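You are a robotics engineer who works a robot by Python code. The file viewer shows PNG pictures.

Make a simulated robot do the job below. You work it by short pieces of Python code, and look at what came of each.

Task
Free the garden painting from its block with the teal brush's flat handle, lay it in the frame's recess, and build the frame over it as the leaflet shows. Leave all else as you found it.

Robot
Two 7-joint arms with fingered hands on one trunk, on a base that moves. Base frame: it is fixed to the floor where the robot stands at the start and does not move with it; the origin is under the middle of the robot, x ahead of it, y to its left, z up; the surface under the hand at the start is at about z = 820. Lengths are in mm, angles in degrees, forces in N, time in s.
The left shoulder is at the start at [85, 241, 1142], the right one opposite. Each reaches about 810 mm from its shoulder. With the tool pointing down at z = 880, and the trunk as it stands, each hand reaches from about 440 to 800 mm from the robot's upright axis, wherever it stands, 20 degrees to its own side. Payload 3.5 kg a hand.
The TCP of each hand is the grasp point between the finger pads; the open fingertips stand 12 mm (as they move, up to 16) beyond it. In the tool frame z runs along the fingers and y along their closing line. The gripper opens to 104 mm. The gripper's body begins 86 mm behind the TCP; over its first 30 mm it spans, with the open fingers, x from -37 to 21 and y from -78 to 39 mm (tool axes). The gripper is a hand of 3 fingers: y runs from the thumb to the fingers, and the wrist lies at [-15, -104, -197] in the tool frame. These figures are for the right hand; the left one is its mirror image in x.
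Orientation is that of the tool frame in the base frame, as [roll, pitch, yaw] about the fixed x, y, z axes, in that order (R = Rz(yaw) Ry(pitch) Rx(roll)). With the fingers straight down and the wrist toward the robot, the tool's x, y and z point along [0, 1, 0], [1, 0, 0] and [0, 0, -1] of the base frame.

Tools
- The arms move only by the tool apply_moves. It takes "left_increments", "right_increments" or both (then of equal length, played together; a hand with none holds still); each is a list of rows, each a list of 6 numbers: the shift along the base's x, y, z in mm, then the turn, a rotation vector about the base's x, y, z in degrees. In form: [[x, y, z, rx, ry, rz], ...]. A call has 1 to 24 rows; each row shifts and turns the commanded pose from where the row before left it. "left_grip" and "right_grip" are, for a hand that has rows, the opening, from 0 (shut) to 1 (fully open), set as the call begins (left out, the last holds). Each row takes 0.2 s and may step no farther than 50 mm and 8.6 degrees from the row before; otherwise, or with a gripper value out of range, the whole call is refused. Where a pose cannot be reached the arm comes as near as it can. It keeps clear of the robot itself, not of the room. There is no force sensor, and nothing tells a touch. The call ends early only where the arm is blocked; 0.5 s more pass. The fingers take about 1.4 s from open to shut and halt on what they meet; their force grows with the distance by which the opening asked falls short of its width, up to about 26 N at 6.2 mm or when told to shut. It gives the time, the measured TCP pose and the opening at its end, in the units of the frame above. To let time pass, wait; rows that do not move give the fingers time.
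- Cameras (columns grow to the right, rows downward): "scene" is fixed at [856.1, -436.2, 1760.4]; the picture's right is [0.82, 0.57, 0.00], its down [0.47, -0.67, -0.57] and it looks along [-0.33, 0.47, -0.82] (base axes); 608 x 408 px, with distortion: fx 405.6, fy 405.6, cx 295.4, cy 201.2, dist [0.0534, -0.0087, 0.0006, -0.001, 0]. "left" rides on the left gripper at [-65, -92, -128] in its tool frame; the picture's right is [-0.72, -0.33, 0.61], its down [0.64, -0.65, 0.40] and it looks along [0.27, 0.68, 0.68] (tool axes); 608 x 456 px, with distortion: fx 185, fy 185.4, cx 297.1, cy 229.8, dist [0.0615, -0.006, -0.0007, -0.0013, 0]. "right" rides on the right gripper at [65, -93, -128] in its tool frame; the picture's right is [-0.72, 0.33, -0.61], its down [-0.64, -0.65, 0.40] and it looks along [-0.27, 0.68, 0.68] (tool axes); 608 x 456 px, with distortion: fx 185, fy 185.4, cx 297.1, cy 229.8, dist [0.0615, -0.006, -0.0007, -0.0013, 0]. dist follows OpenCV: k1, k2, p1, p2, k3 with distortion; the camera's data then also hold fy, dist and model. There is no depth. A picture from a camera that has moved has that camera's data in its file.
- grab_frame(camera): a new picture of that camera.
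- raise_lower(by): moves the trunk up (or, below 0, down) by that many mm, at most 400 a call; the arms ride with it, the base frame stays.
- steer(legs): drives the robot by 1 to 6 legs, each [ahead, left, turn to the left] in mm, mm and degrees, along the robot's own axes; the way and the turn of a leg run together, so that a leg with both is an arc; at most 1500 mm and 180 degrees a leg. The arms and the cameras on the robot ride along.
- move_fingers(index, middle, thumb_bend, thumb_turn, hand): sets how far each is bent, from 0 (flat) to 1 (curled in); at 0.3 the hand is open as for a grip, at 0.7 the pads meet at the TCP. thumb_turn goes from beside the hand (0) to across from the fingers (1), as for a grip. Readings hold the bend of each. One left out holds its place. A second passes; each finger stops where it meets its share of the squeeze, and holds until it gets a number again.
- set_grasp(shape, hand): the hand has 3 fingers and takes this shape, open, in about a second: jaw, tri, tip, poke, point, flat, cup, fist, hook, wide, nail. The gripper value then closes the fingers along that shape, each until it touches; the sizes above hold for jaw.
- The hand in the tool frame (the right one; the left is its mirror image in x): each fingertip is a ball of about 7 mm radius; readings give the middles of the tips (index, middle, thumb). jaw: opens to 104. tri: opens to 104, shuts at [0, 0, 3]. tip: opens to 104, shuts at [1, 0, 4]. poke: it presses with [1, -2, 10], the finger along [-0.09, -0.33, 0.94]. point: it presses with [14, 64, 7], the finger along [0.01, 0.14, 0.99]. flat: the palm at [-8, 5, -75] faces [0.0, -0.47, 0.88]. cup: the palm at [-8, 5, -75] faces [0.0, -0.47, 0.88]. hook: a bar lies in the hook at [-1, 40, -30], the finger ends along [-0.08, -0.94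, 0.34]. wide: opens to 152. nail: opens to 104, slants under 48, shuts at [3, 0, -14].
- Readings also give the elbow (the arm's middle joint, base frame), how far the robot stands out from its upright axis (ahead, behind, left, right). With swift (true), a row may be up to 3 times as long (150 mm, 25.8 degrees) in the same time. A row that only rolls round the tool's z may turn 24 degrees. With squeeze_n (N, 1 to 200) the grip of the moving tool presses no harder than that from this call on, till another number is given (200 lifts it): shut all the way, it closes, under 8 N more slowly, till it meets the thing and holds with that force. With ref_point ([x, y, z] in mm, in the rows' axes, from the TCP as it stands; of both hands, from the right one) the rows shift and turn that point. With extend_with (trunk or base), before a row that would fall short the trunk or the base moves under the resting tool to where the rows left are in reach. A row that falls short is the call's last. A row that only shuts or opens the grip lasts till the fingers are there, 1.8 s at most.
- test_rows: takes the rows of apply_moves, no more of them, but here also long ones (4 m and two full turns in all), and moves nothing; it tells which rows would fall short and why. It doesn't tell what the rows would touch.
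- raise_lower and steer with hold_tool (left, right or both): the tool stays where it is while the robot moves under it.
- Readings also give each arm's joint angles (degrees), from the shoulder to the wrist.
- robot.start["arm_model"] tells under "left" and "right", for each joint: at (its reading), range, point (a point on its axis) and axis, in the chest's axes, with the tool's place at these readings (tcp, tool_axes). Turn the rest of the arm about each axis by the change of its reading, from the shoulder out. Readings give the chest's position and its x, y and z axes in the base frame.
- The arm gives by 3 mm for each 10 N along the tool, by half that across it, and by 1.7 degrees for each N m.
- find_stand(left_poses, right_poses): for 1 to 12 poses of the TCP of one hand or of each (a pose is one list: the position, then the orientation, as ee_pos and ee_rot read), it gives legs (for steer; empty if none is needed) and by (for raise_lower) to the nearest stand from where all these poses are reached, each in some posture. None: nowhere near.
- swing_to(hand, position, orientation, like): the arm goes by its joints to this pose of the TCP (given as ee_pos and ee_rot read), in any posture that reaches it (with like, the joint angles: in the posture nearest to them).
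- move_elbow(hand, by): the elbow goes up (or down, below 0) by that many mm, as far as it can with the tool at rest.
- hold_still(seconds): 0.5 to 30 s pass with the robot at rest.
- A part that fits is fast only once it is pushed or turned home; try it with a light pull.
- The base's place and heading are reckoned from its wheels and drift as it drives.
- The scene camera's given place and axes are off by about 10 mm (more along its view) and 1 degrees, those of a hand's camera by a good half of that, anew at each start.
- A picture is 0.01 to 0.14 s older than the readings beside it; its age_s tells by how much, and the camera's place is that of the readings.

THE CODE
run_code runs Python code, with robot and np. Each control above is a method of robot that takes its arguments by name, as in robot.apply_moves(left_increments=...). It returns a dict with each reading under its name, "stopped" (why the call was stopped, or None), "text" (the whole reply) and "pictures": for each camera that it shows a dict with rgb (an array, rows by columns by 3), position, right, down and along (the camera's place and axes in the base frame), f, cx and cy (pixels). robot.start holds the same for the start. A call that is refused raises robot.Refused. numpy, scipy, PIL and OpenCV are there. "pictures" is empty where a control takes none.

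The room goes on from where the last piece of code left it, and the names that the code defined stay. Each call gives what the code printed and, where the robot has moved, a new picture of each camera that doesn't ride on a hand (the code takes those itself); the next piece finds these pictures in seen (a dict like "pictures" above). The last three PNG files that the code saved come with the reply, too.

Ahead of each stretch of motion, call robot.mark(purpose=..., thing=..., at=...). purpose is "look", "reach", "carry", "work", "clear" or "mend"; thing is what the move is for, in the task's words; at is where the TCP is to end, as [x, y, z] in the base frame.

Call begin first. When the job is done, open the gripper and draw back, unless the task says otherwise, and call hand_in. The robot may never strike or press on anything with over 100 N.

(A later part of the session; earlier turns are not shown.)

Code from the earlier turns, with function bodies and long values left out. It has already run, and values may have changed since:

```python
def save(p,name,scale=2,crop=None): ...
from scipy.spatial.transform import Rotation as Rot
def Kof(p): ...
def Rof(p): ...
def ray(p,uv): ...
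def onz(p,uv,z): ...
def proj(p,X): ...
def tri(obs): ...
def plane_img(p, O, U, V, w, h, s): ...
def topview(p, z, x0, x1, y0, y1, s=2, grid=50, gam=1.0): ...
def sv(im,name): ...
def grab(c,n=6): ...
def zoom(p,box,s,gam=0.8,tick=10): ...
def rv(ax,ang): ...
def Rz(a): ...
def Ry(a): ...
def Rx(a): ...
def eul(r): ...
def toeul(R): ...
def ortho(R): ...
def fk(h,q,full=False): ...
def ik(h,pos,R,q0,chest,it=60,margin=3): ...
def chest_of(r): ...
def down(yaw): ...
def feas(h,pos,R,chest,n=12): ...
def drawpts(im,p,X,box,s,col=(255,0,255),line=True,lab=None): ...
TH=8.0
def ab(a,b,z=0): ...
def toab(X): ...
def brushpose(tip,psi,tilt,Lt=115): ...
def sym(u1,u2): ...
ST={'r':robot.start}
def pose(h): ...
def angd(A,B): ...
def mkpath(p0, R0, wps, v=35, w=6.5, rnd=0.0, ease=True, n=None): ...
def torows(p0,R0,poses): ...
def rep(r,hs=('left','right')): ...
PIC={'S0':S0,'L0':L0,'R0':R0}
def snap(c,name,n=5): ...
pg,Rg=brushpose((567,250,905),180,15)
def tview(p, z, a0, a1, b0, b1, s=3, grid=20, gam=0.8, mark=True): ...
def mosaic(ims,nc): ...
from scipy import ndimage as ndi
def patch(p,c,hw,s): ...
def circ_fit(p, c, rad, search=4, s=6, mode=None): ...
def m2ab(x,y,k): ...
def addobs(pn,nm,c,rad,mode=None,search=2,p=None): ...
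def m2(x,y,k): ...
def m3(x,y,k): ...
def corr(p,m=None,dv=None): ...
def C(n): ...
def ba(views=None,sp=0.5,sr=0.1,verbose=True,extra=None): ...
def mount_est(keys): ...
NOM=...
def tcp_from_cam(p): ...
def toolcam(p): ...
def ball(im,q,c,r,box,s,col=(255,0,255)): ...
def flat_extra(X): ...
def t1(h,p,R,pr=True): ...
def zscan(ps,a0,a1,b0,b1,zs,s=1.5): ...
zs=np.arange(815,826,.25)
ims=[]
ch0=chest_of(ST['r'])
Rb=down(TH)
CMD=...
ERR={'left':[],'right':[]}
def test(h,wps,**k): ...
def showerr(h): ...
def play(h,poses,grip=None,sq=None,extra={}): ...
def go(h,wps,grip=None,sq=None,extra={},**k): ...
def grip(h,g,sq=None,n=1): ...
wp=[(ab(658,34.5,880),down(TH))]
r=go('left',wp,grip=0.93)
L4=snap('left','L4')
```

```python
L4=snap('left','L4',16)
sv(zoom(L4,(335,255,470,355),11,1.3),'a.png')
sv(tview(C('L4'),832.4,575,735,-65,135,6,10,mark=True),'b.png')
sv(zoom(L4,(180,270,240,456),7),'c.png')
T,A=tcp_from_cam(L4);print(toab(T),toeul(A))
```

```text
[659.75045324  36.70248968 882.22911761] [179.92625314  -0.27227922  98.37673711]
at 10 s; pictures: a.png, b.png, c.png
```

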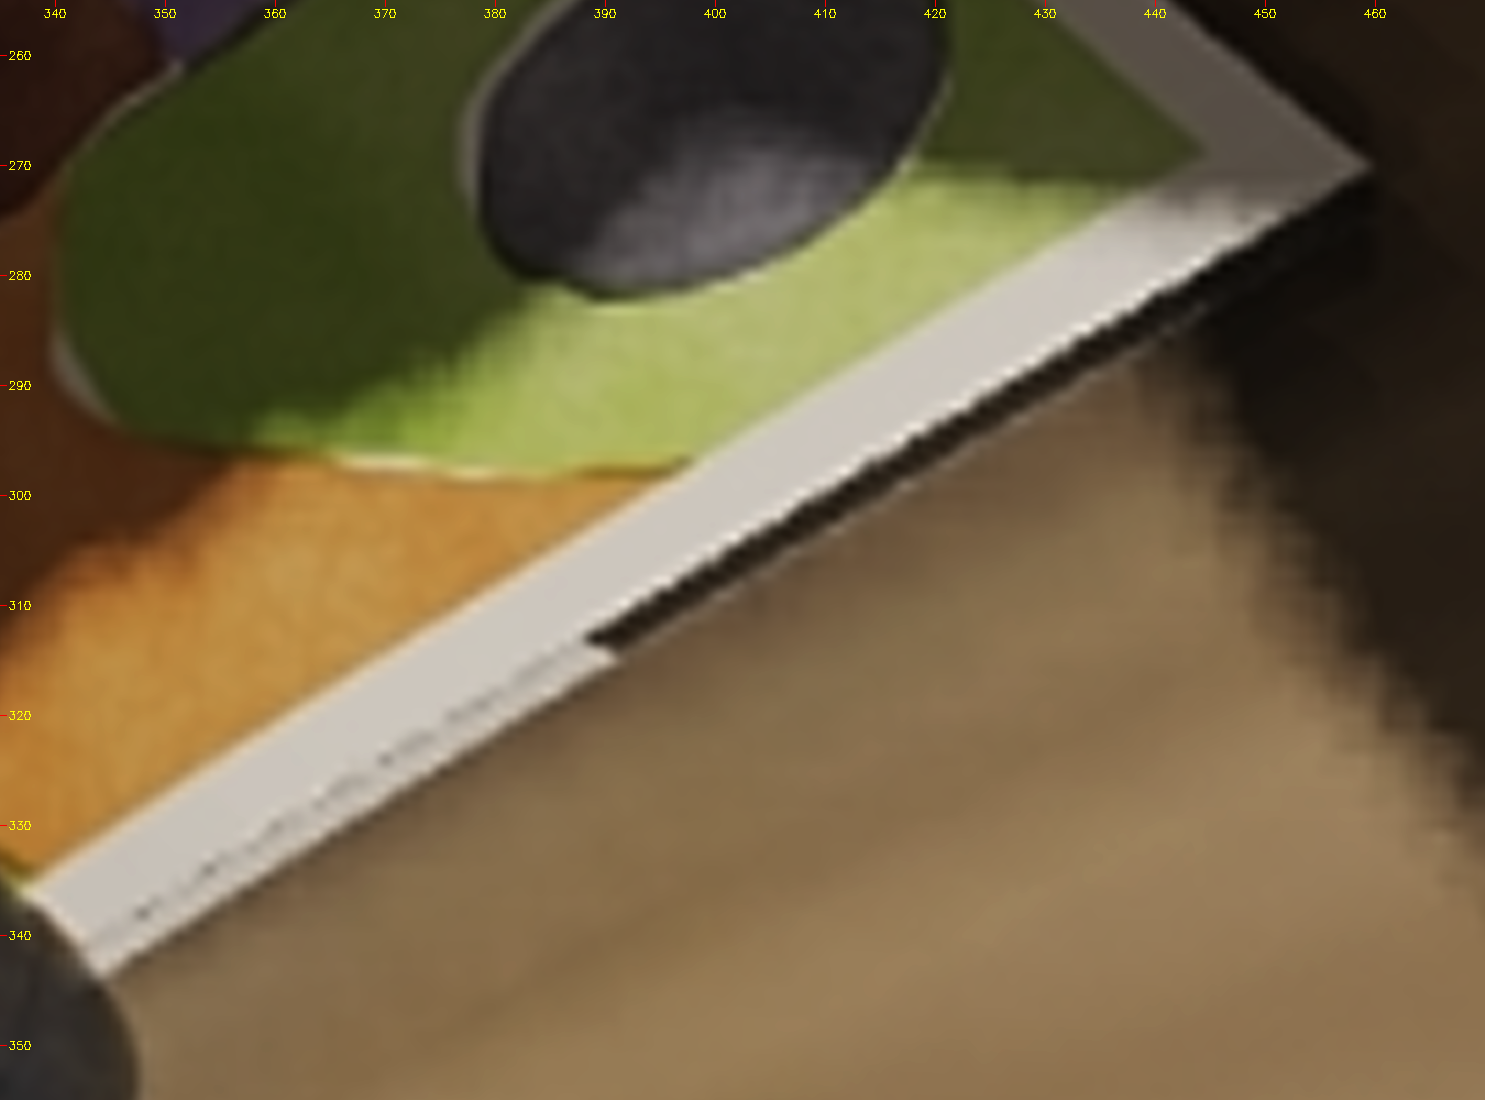

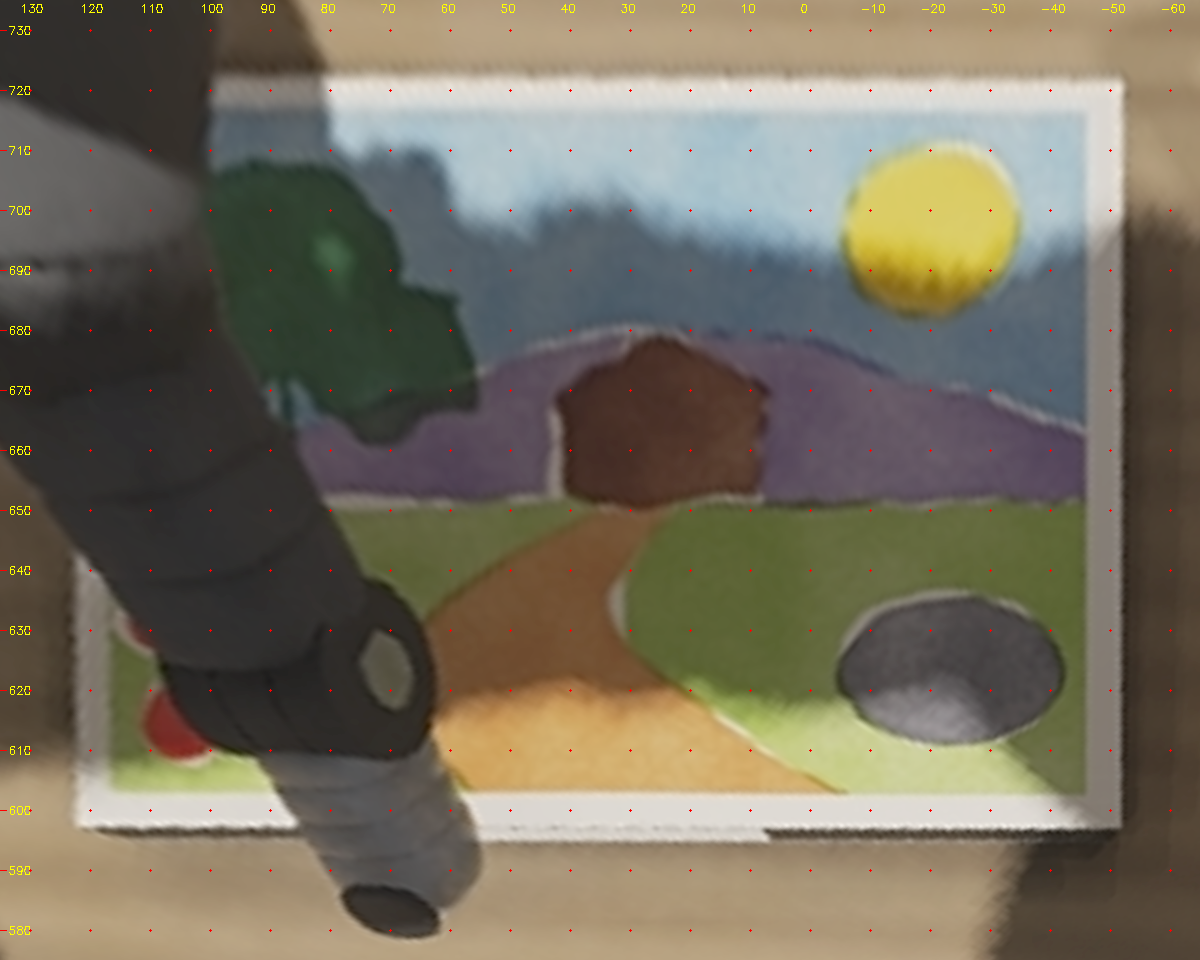

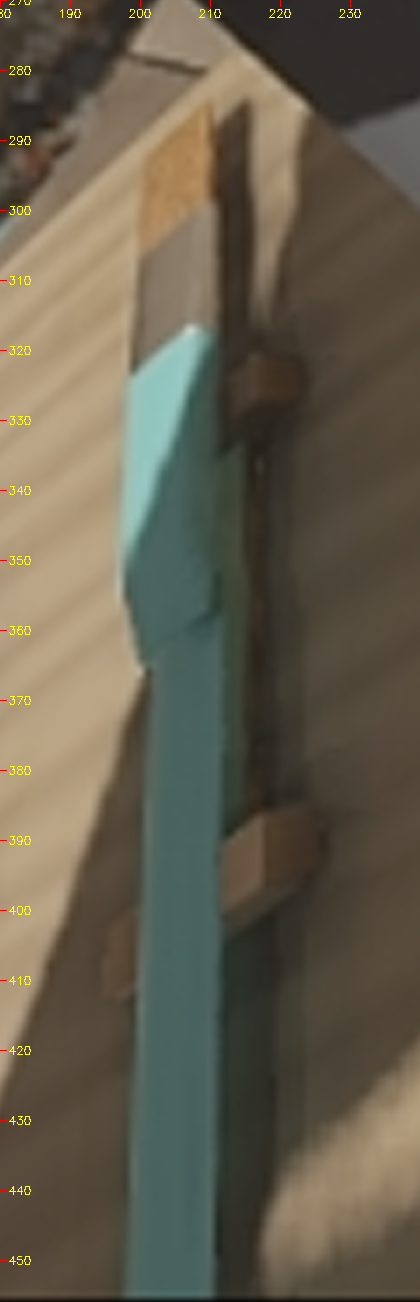

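```python
r=go('left',[(ab(658,35,825),down(TH))],v=15)
r=grip('left',0.0,sq=12,n=1)
L5=snap('left','L5');save(L5,'a.png',2.2)
```

```text
t 11.5 stopped None base [-1.9, -2.5, 0.1] chest [65.5, -0.6, 1146.3]
  left [645.9, 123.5, 824.0] [180.0, -0.4, 98.2] w 141.2 q [62.9, 16.2, -52.2, 78.7, 19.2, -80.7, 52.2] elb [330.1, 302.5, 975.4]
  ab [656.8  32.4 824. ] err [-1.2 -2.6 -1. ] [0.4 0.  0.2]
t 12.8 stopped None base [-1.9, -2.5, 0.1] chest [65.4, -0.7, 1146.3]
  left [645.5, 123.9, 828.2] [179.3, -0.3, 98.2] w 130.8 q [63.0, 16.3, -52.2, 79.0, 18.8, -80.6, 52.3] elb [330.1, 302.5, 975.4]
  ab [656.5  32.9 828.2] err [-1.5 -2.1  3.2] [ 0.3 -0.7  0.2]
  tips [[-5.8, 69.6, -4.9], [10.6, 66.0, 0.9], [-0.6, -77.6, -9.1]] bend [0.25, 0.26, 0.0, 1.0]
at 13 s; pictures: scene, a.png
```

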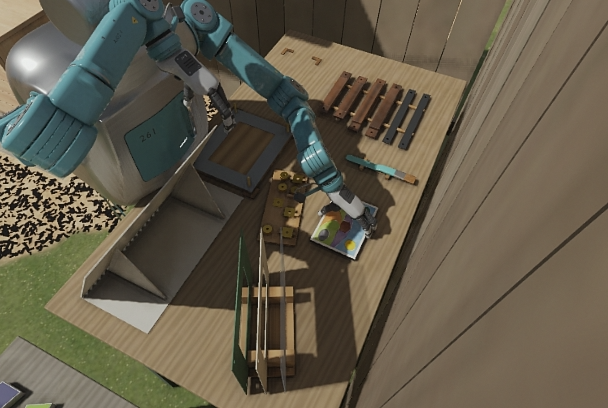

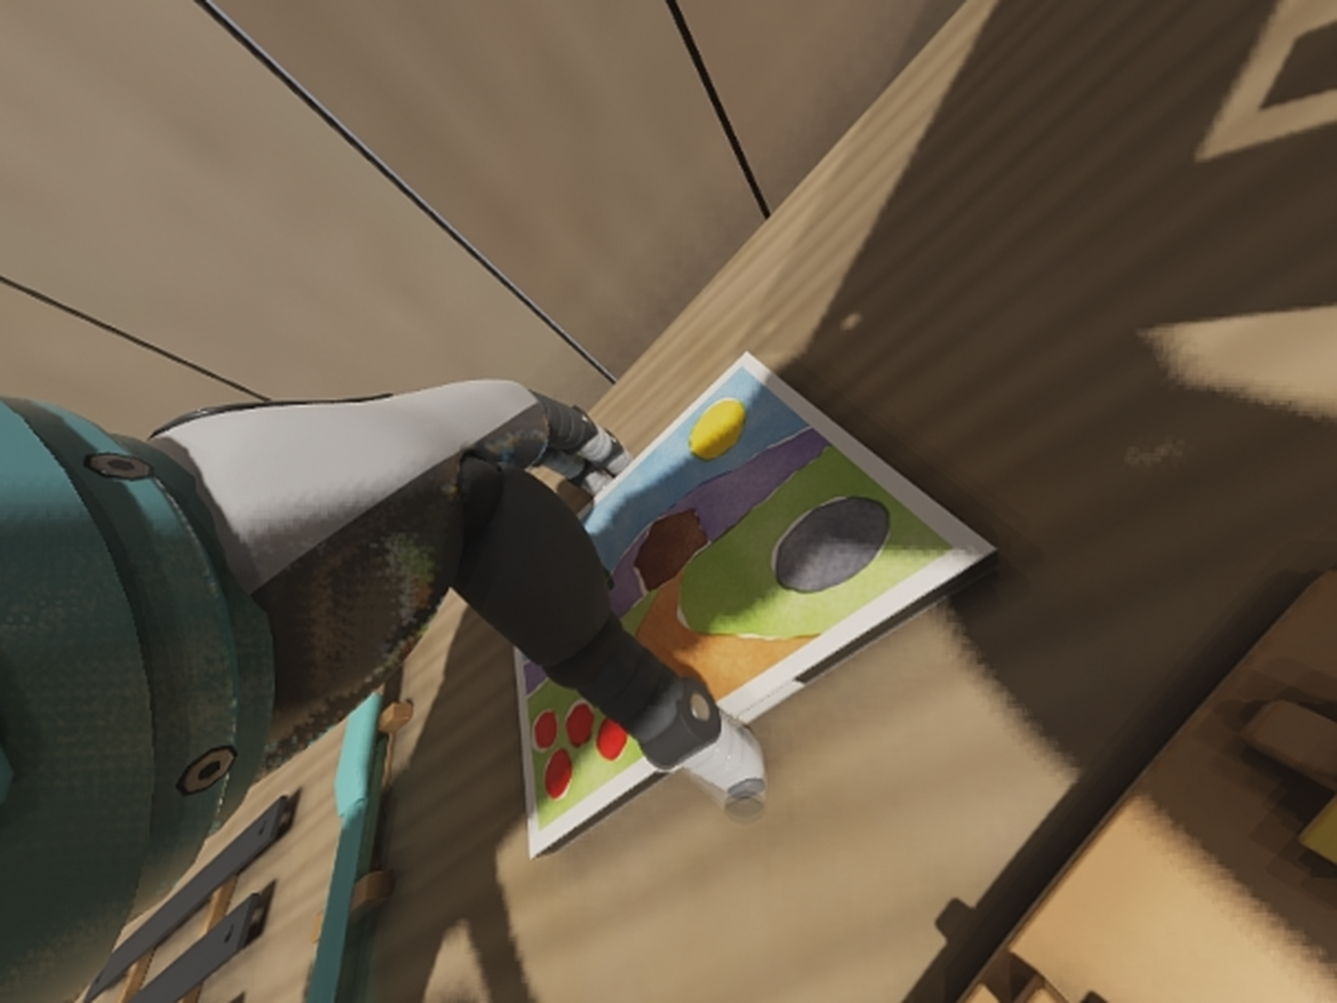

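```python
r=robot.grab_frame(camera='left');print(r['text'])
L5=snap('left','L5');save(L5,'a.png',2.2)
```

```text
taken
at 13 s; pictures: a.png
```

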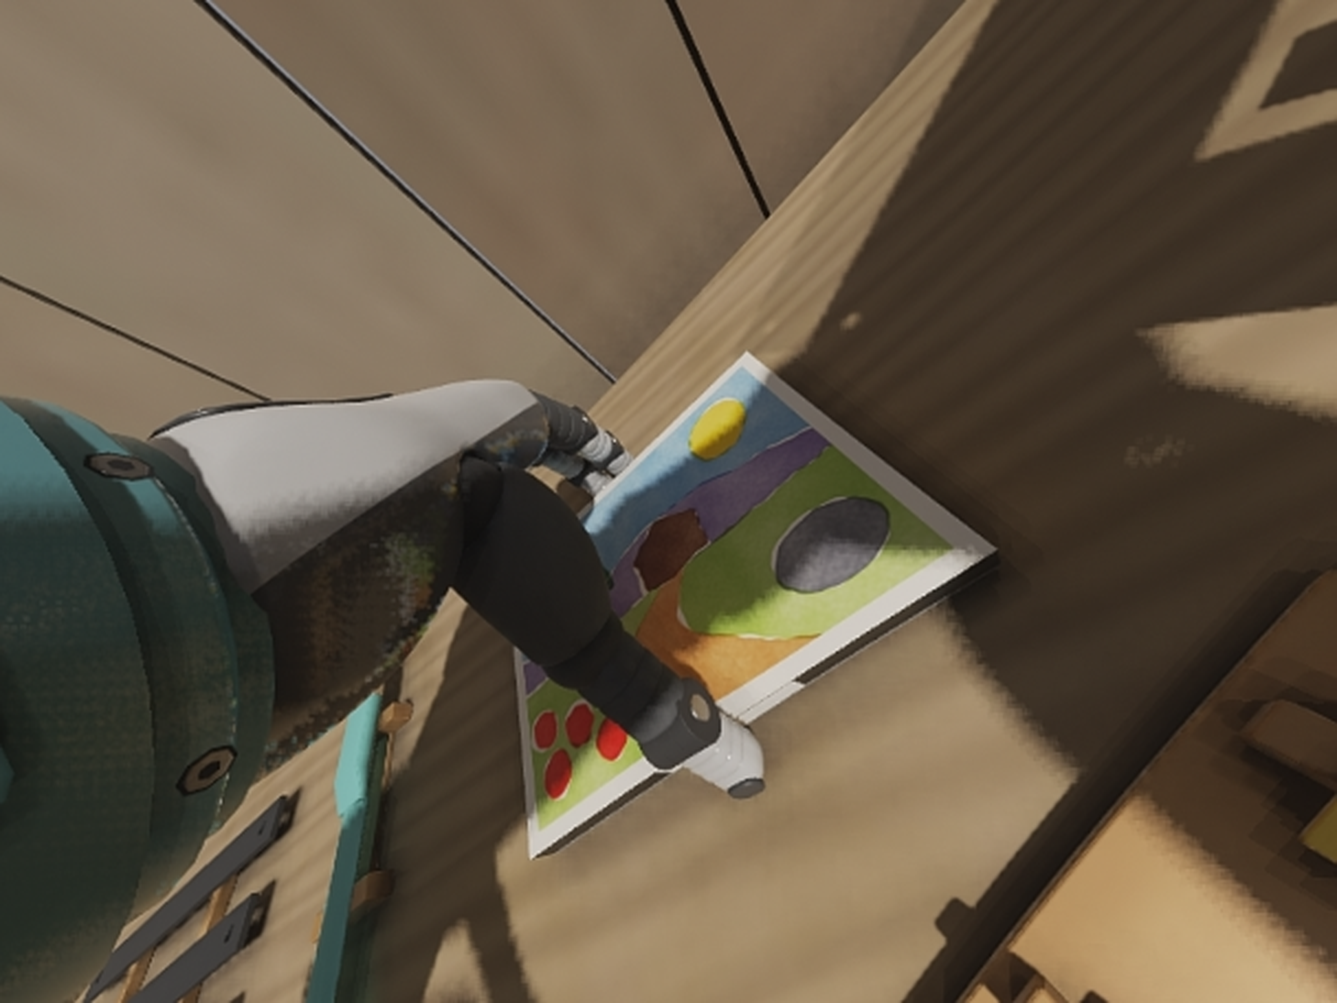

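```python
r=robot.hold_still(seconds=0.5);rep(r,('left',));showerr('left');print(r['left_fingertips'],r['left_bend'])
L5=snap('left','L5',10)
sv(tview(C('L5'),832.4,575,735,-65,135,5,10,mark=True),'b.png')
sv(zoom(L5,(285,270,400,385),10,1.0),'a.png')
S1=snap('scene','S1');sv(np.hstack([tview(C(k),832.4,575,745,-75,145,3.5,10,mark=True) for k in ['S0','S1']]),'c.png')
```

```text
t 13.6 stopped None base [-1.9, -2.5, 0.1] chest [64.2, 0.4, 1146.2]
  left [645.7, 124.7, 827.8] [179.3, -0.3, 98.2] w 119.7 q [62.9, 16.3, -52.2, 79.2, 18.8, -80.7, 52.3] elb [331.1, 303.6, 976.4]
  ab [656.8  33.6 827.8] err [-1.2 -1.4  2.8] [ 0.3 -0.7  0.2]
[[-5.7, 66.7, -1.7], [10.6, 66.0, 0.9], [-0.2, -68.7, -4.1]] [0.26, 0.26, 0.0, 0.99]
at 14 s; pictures: scene, b.png, a.png, c.png
```

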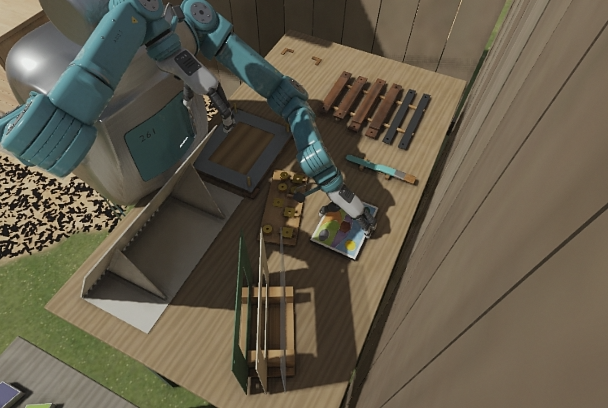

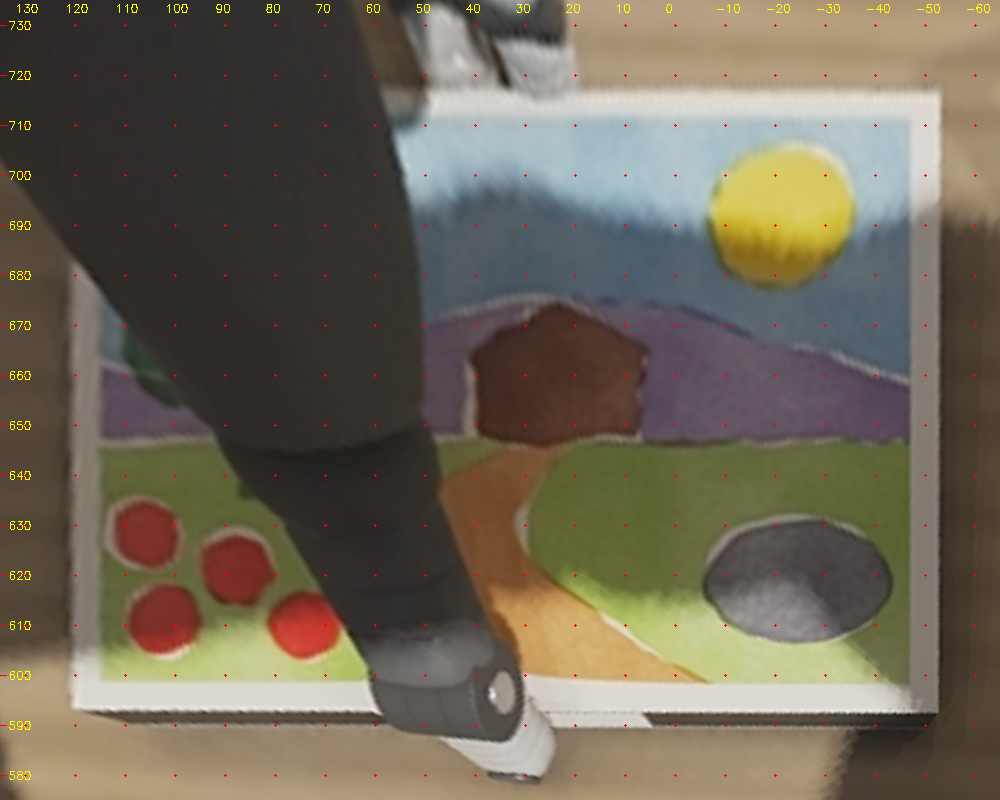

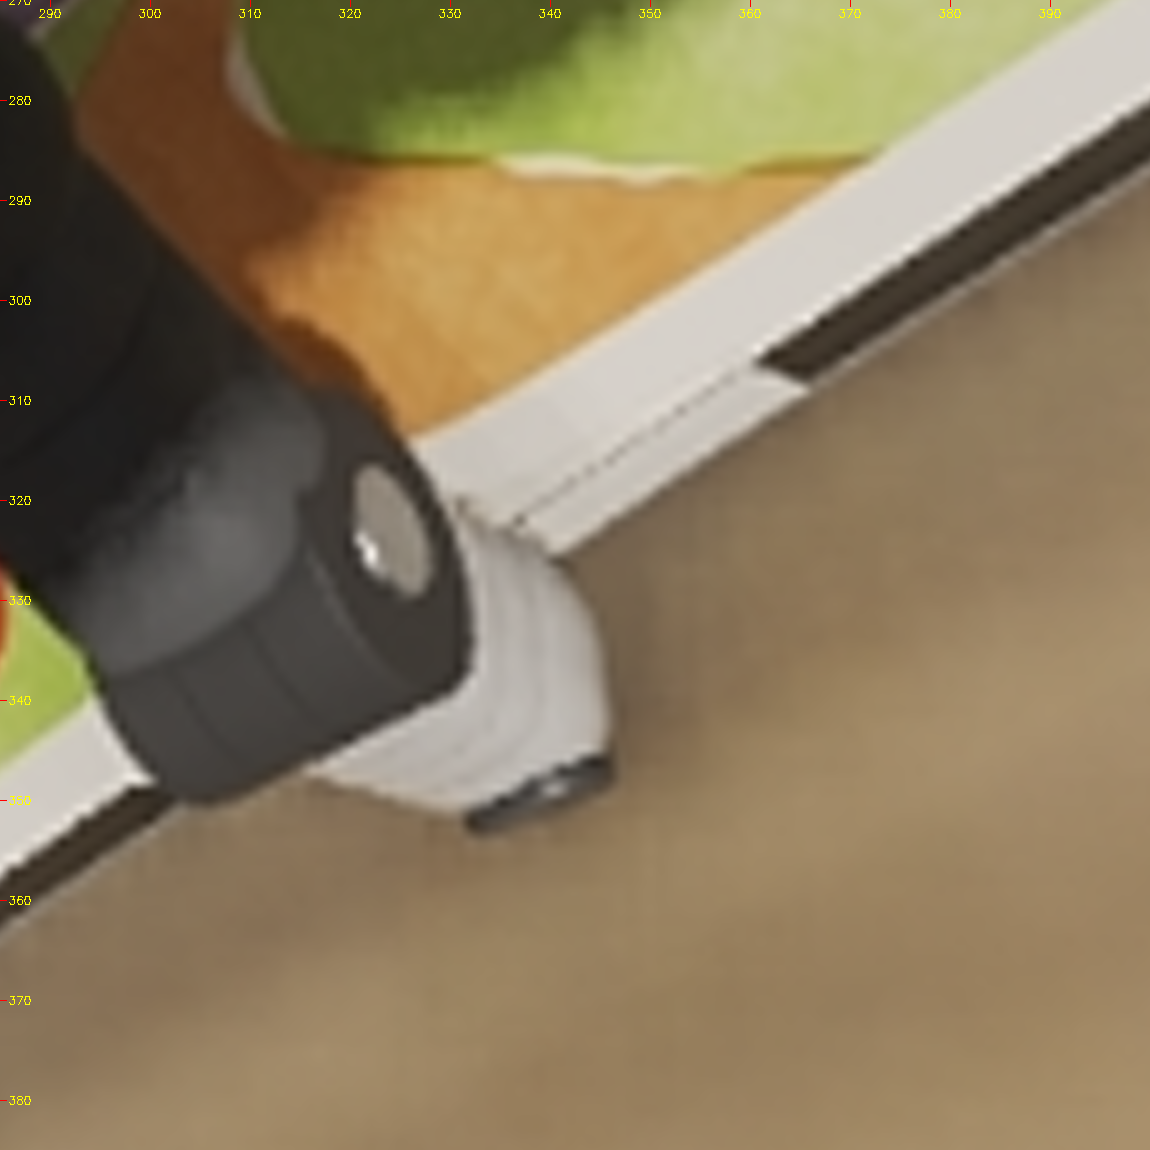

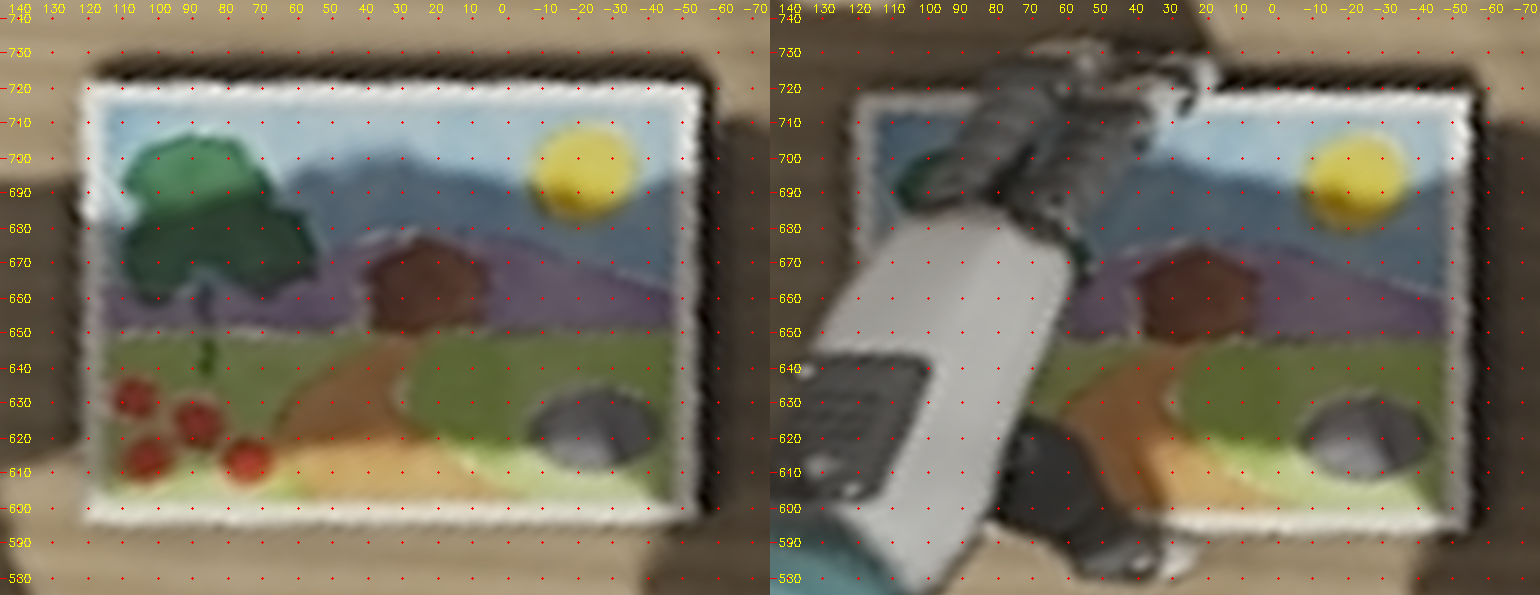

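```python
robot.mark(purpose='carry',thing='block with the garden painting',at=ab(232,554,830).round().tolist())
r=go('left',[(ab(657,35,870),down(TH))],v=14)
L6=snap('left','L6');save(L6,'a.png',2.2)
print(r['left_fingertips'])
wp=[(ab(640,80,905),down(TH)),(ab(520,400,905),down(TH+10)),(ab(330,545,905),down(TH+10)),(ab(240,554,880),down(TH))]
test('left',wp,rnd=1.5)
def simq(h,poses,q=None,ch=None,every=1,pr=True):
    q=np.array(ST['r'][h+'_joint angles']) if q is None else q;ch=chest_of(ST['r']) if ch is None else ch;out=[]
    for i,(p,R) in enumerate(poses):
        q,e=ik(h,p,R,q,ch);T,A,pp,ax=fk(h,q,True);out.append((q,e))
        if pr and (i%every==0 or i==len(poses)-1): print(i,np.round(toab(p)),np.round(q).astype(int),round(e,3),'elb',np.round(toab(ch[0]+ch[1]@pp[3])))
    return out
o=simq('left',mkpath(*CMD['left'],wp,rnd=1.5),every=3)
```

```text
t 15.0 stopped None base [-1.9, -2.5, 0.1] chest [64.9, -0.8, 1145.6]
  left [644.4, 125.4, 871.4] [180.0, -0.1, 98.1] w 116.9 q [66.3, 16.6, -49.8, 82.2, 21.8, -86.8, 50.4] elb [339.1, 304.4, 990.7]
  ab [655.6  34.5 871.4] err [-1.4 -0.5  1.4] [0.1 0.  0.1]
[[-6.2, 65.6, -0.7], [11.2, 65.2, 2.7], [-2.4, -70.4, -3.7]]
23 every row is in reach
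0 [653.  47. 879.] [ 66  19 -49  85  23 -88  50] 0.0 elb [377. 267. 992.]
3 [622. 129. 905.] [ 61  33 -42 102  29 -94  49] 0.0 elb [354. 340. 991.]
6 [586. 225. 905.] [ 51  49 -33 114  36 -91  50] 0.0 elb [301. 419. 999.]
9 [550. 320. 905.] [ 35  69 -21 119  47 -80  51] 0.0 elb [ 229.  490. 1045.]
12 [503. 408. 905.] [ 15 110 -28 121  57 -38  68] 0.0 elb [ 174.  508. 1235.]
15 [426. 472. 905.] [ 29 126 -58 125  51 -17  72] 0.0 elb [ 117.  488. 1294.]
18 [343. 530. 903.] [ 36 135 -79 123  44   1  67] 0.0 elb [  71.  469. 1317.]
21 [255. 553. 884.] [ 43 138 -99 119  36  18  58] 0.0 elb [  33.  461. 1313.]
22 [240. 554. 880.] [  44  139 -102  118   34   21   56] 0.0 elb [  27.  460. 1311.]
at 15 s; pictures: scene, a.png
```

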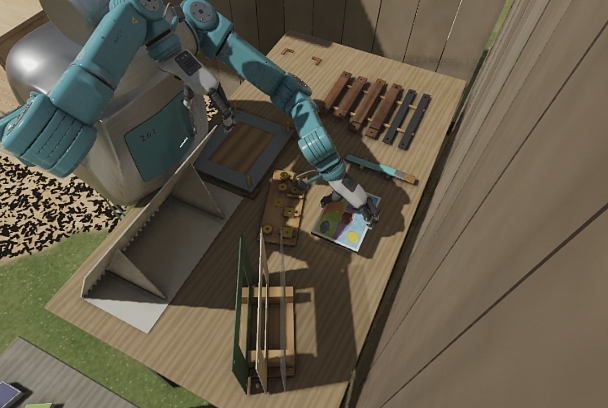

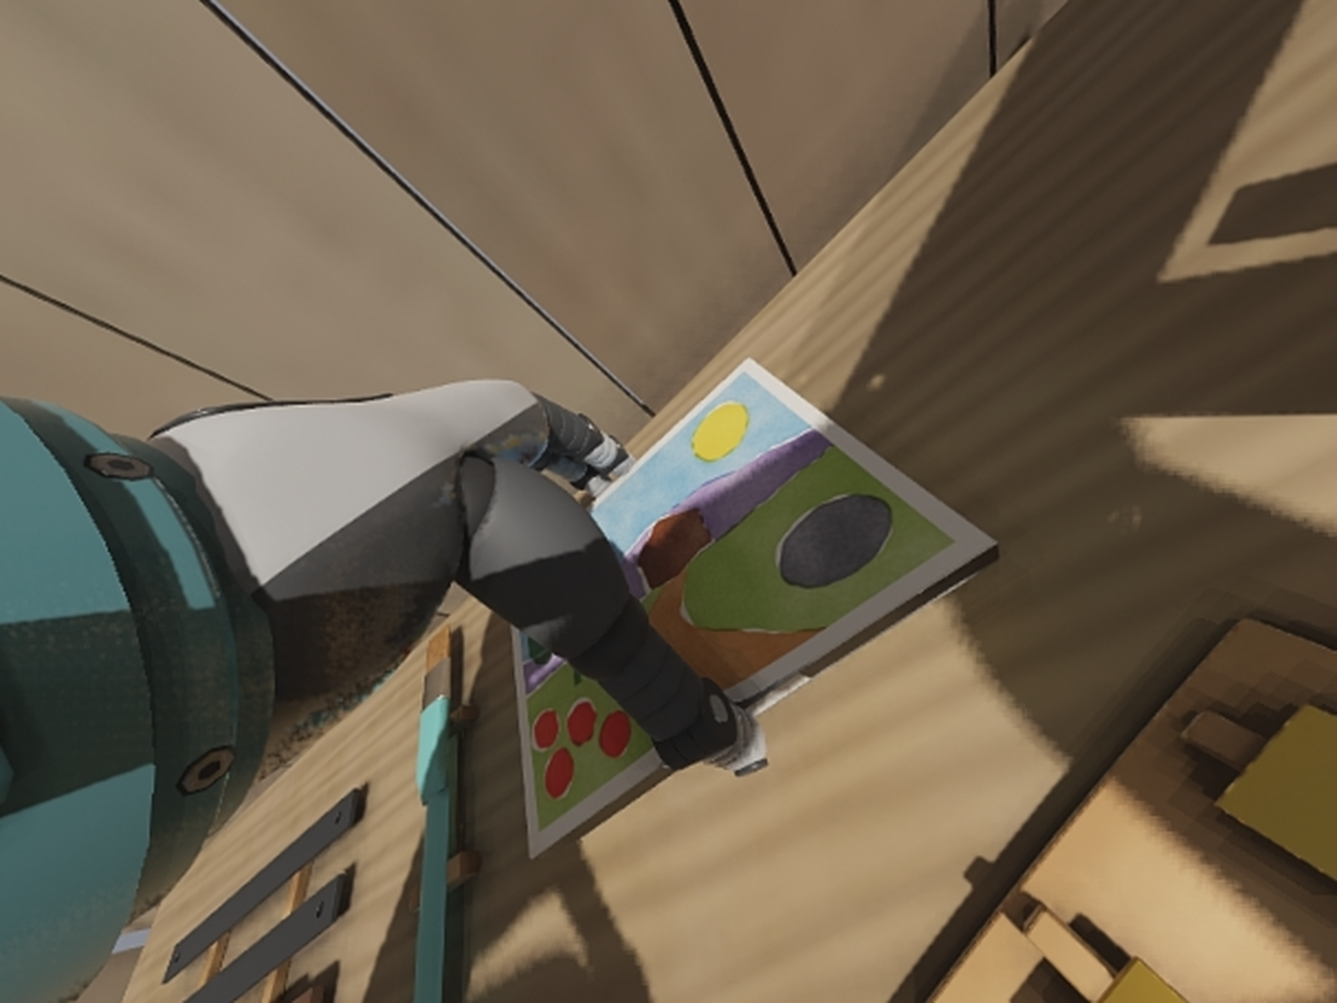

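```python
wp=[(ab(640,80,905),down(TH)),(ab(520,400,905),down(TH+10)),(ab(350,560,905),down(TH+10))]
r=go('left',wp,rnd=1.5,v=32)
L7=snap('left','L7');save(L7,'a.png',2.2);print(r['left_fingertips'])
```

```text
t 19.8 stopped None base [-1.9, -2.5, 0.1] chest [65.8, 0.1, 1144.8]
  left [266.2, 603.8, 904.9] [180.0, -0.1, 108.0] w 116.9 q [27.9, 134.3, -77.7, 116.3, 55.2, 9.0, 59.8] elb [32.0, 477.1, 1323.7]
  ab [347.6 560.9 904.9] err [-2.4  0.9 -0.1] [0.1  0.02 0.  ]
[[-6.2, 65.6, -0.7], [11.2, 65.2, 2.7], [-1.8, -68.9, -4.0]]
at 20 s; pictures: scene, a.png
```

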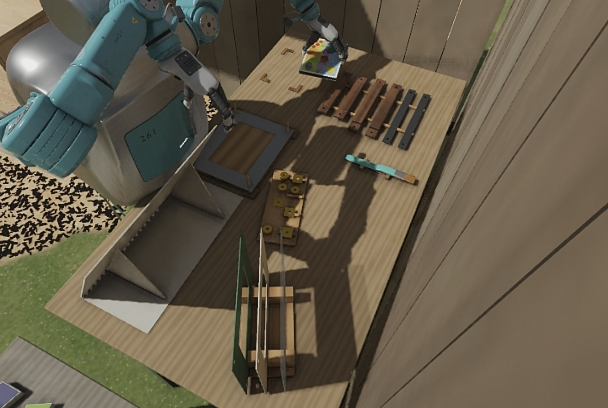

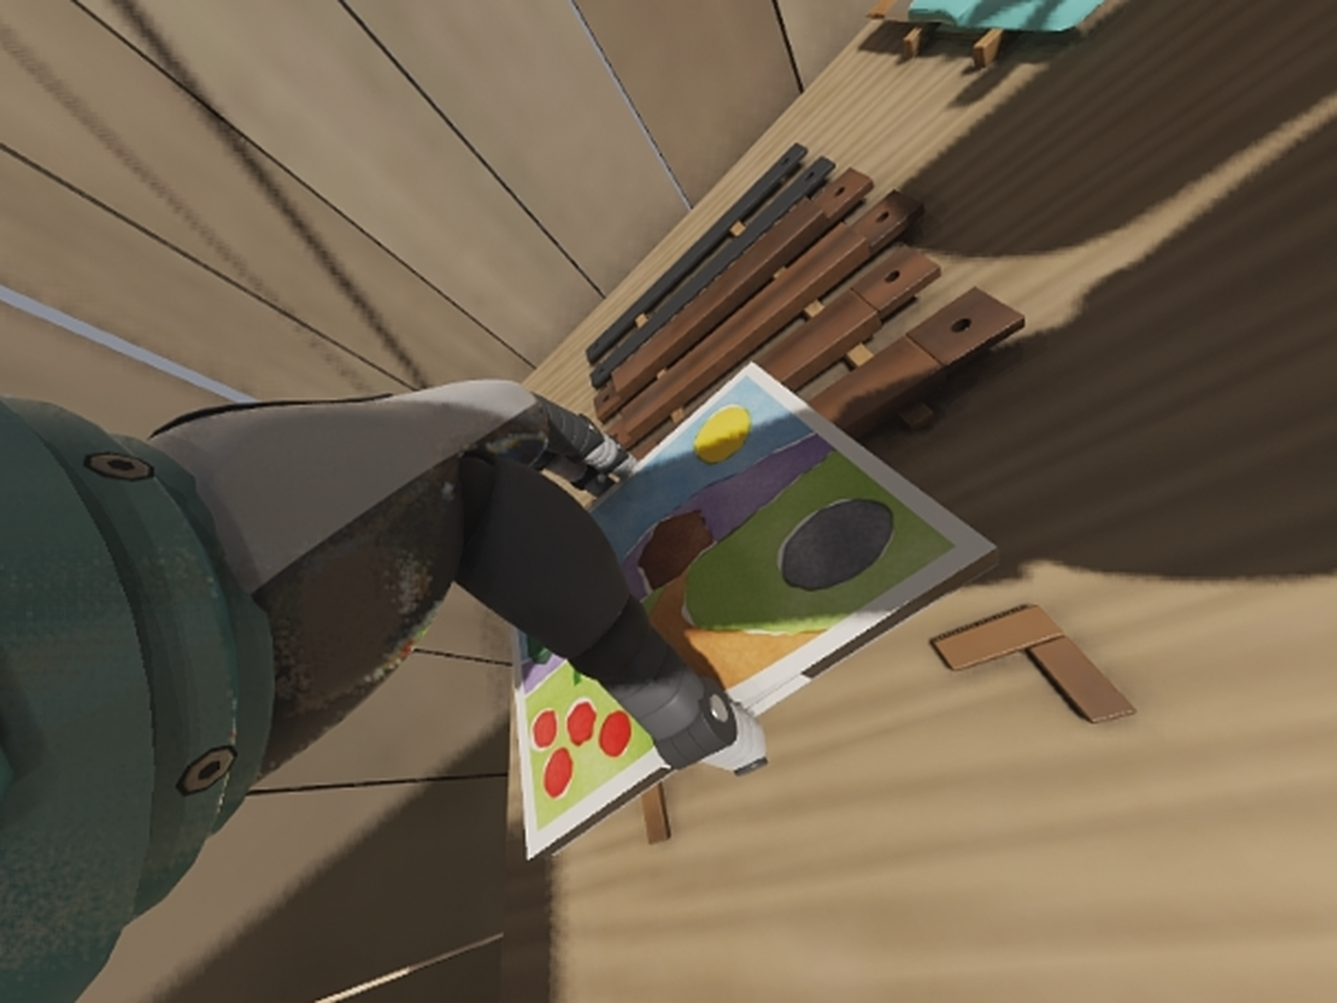

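```python
r=go('left',[(ab(260,556,885),down(TH+2)),(ab(233,554,850),down(TH))],rnd=1.0,v=25)
L8=snap('left','L8',8);save(L8,'a.png',2.2);print(r['left_fingertips'])
def fused(p,wc=0.5):
    # camera pose from the mean of the camera's own reading and the TCP reading
    T1,A1=tcp_from_cam(p);T2,A2=p['tcp'];T=wc*T1+(1-wc)*T2;A=ortho(wc*A1+(1-wc)*A2)
    return fromtcp(p,T,A)
def fromtcp(p,T,A):
    t,R=NOM[p['cam']];q=dict(p);q['position']=T+A@t;q['right'],q['down'],q['along']=R@A.T;q=corr(q);q['TA']=(T,A);return q
sv(np.hstack([tview(fused(PIC[k]),826,140,330,430,560,5,10,mark=True) for k in ['L7','L8']]),'b.png')
sv(tview(fused(L8),855,150,320,440,660,6,10,mark=True),'c.png')
```

```text
t 21.6 stopped None base [-1.9, -2.5, 0.1] chest [65.8, 0.2, 1144.8]
  left [152.5, 582.3, 848.7] [-179.9, 0.0, 98.2] w 116.9 q [45.1, 134.2, -107.0, 116.1, 46.6, 21.1, 41.0] elb [-30.6, 474.0, 1295.6]
  ab [232.1 555.4 848.7] err [-0.9  1.4 -1.3] [-0.   0.1  0.2]
[[-6.2, 65.6, -0.7], [11.2, 65.2, 2.7], [-1.8, -68.9, -4.0]]
at 22 s; pictures: scene, a.png, b.png, c.png
```

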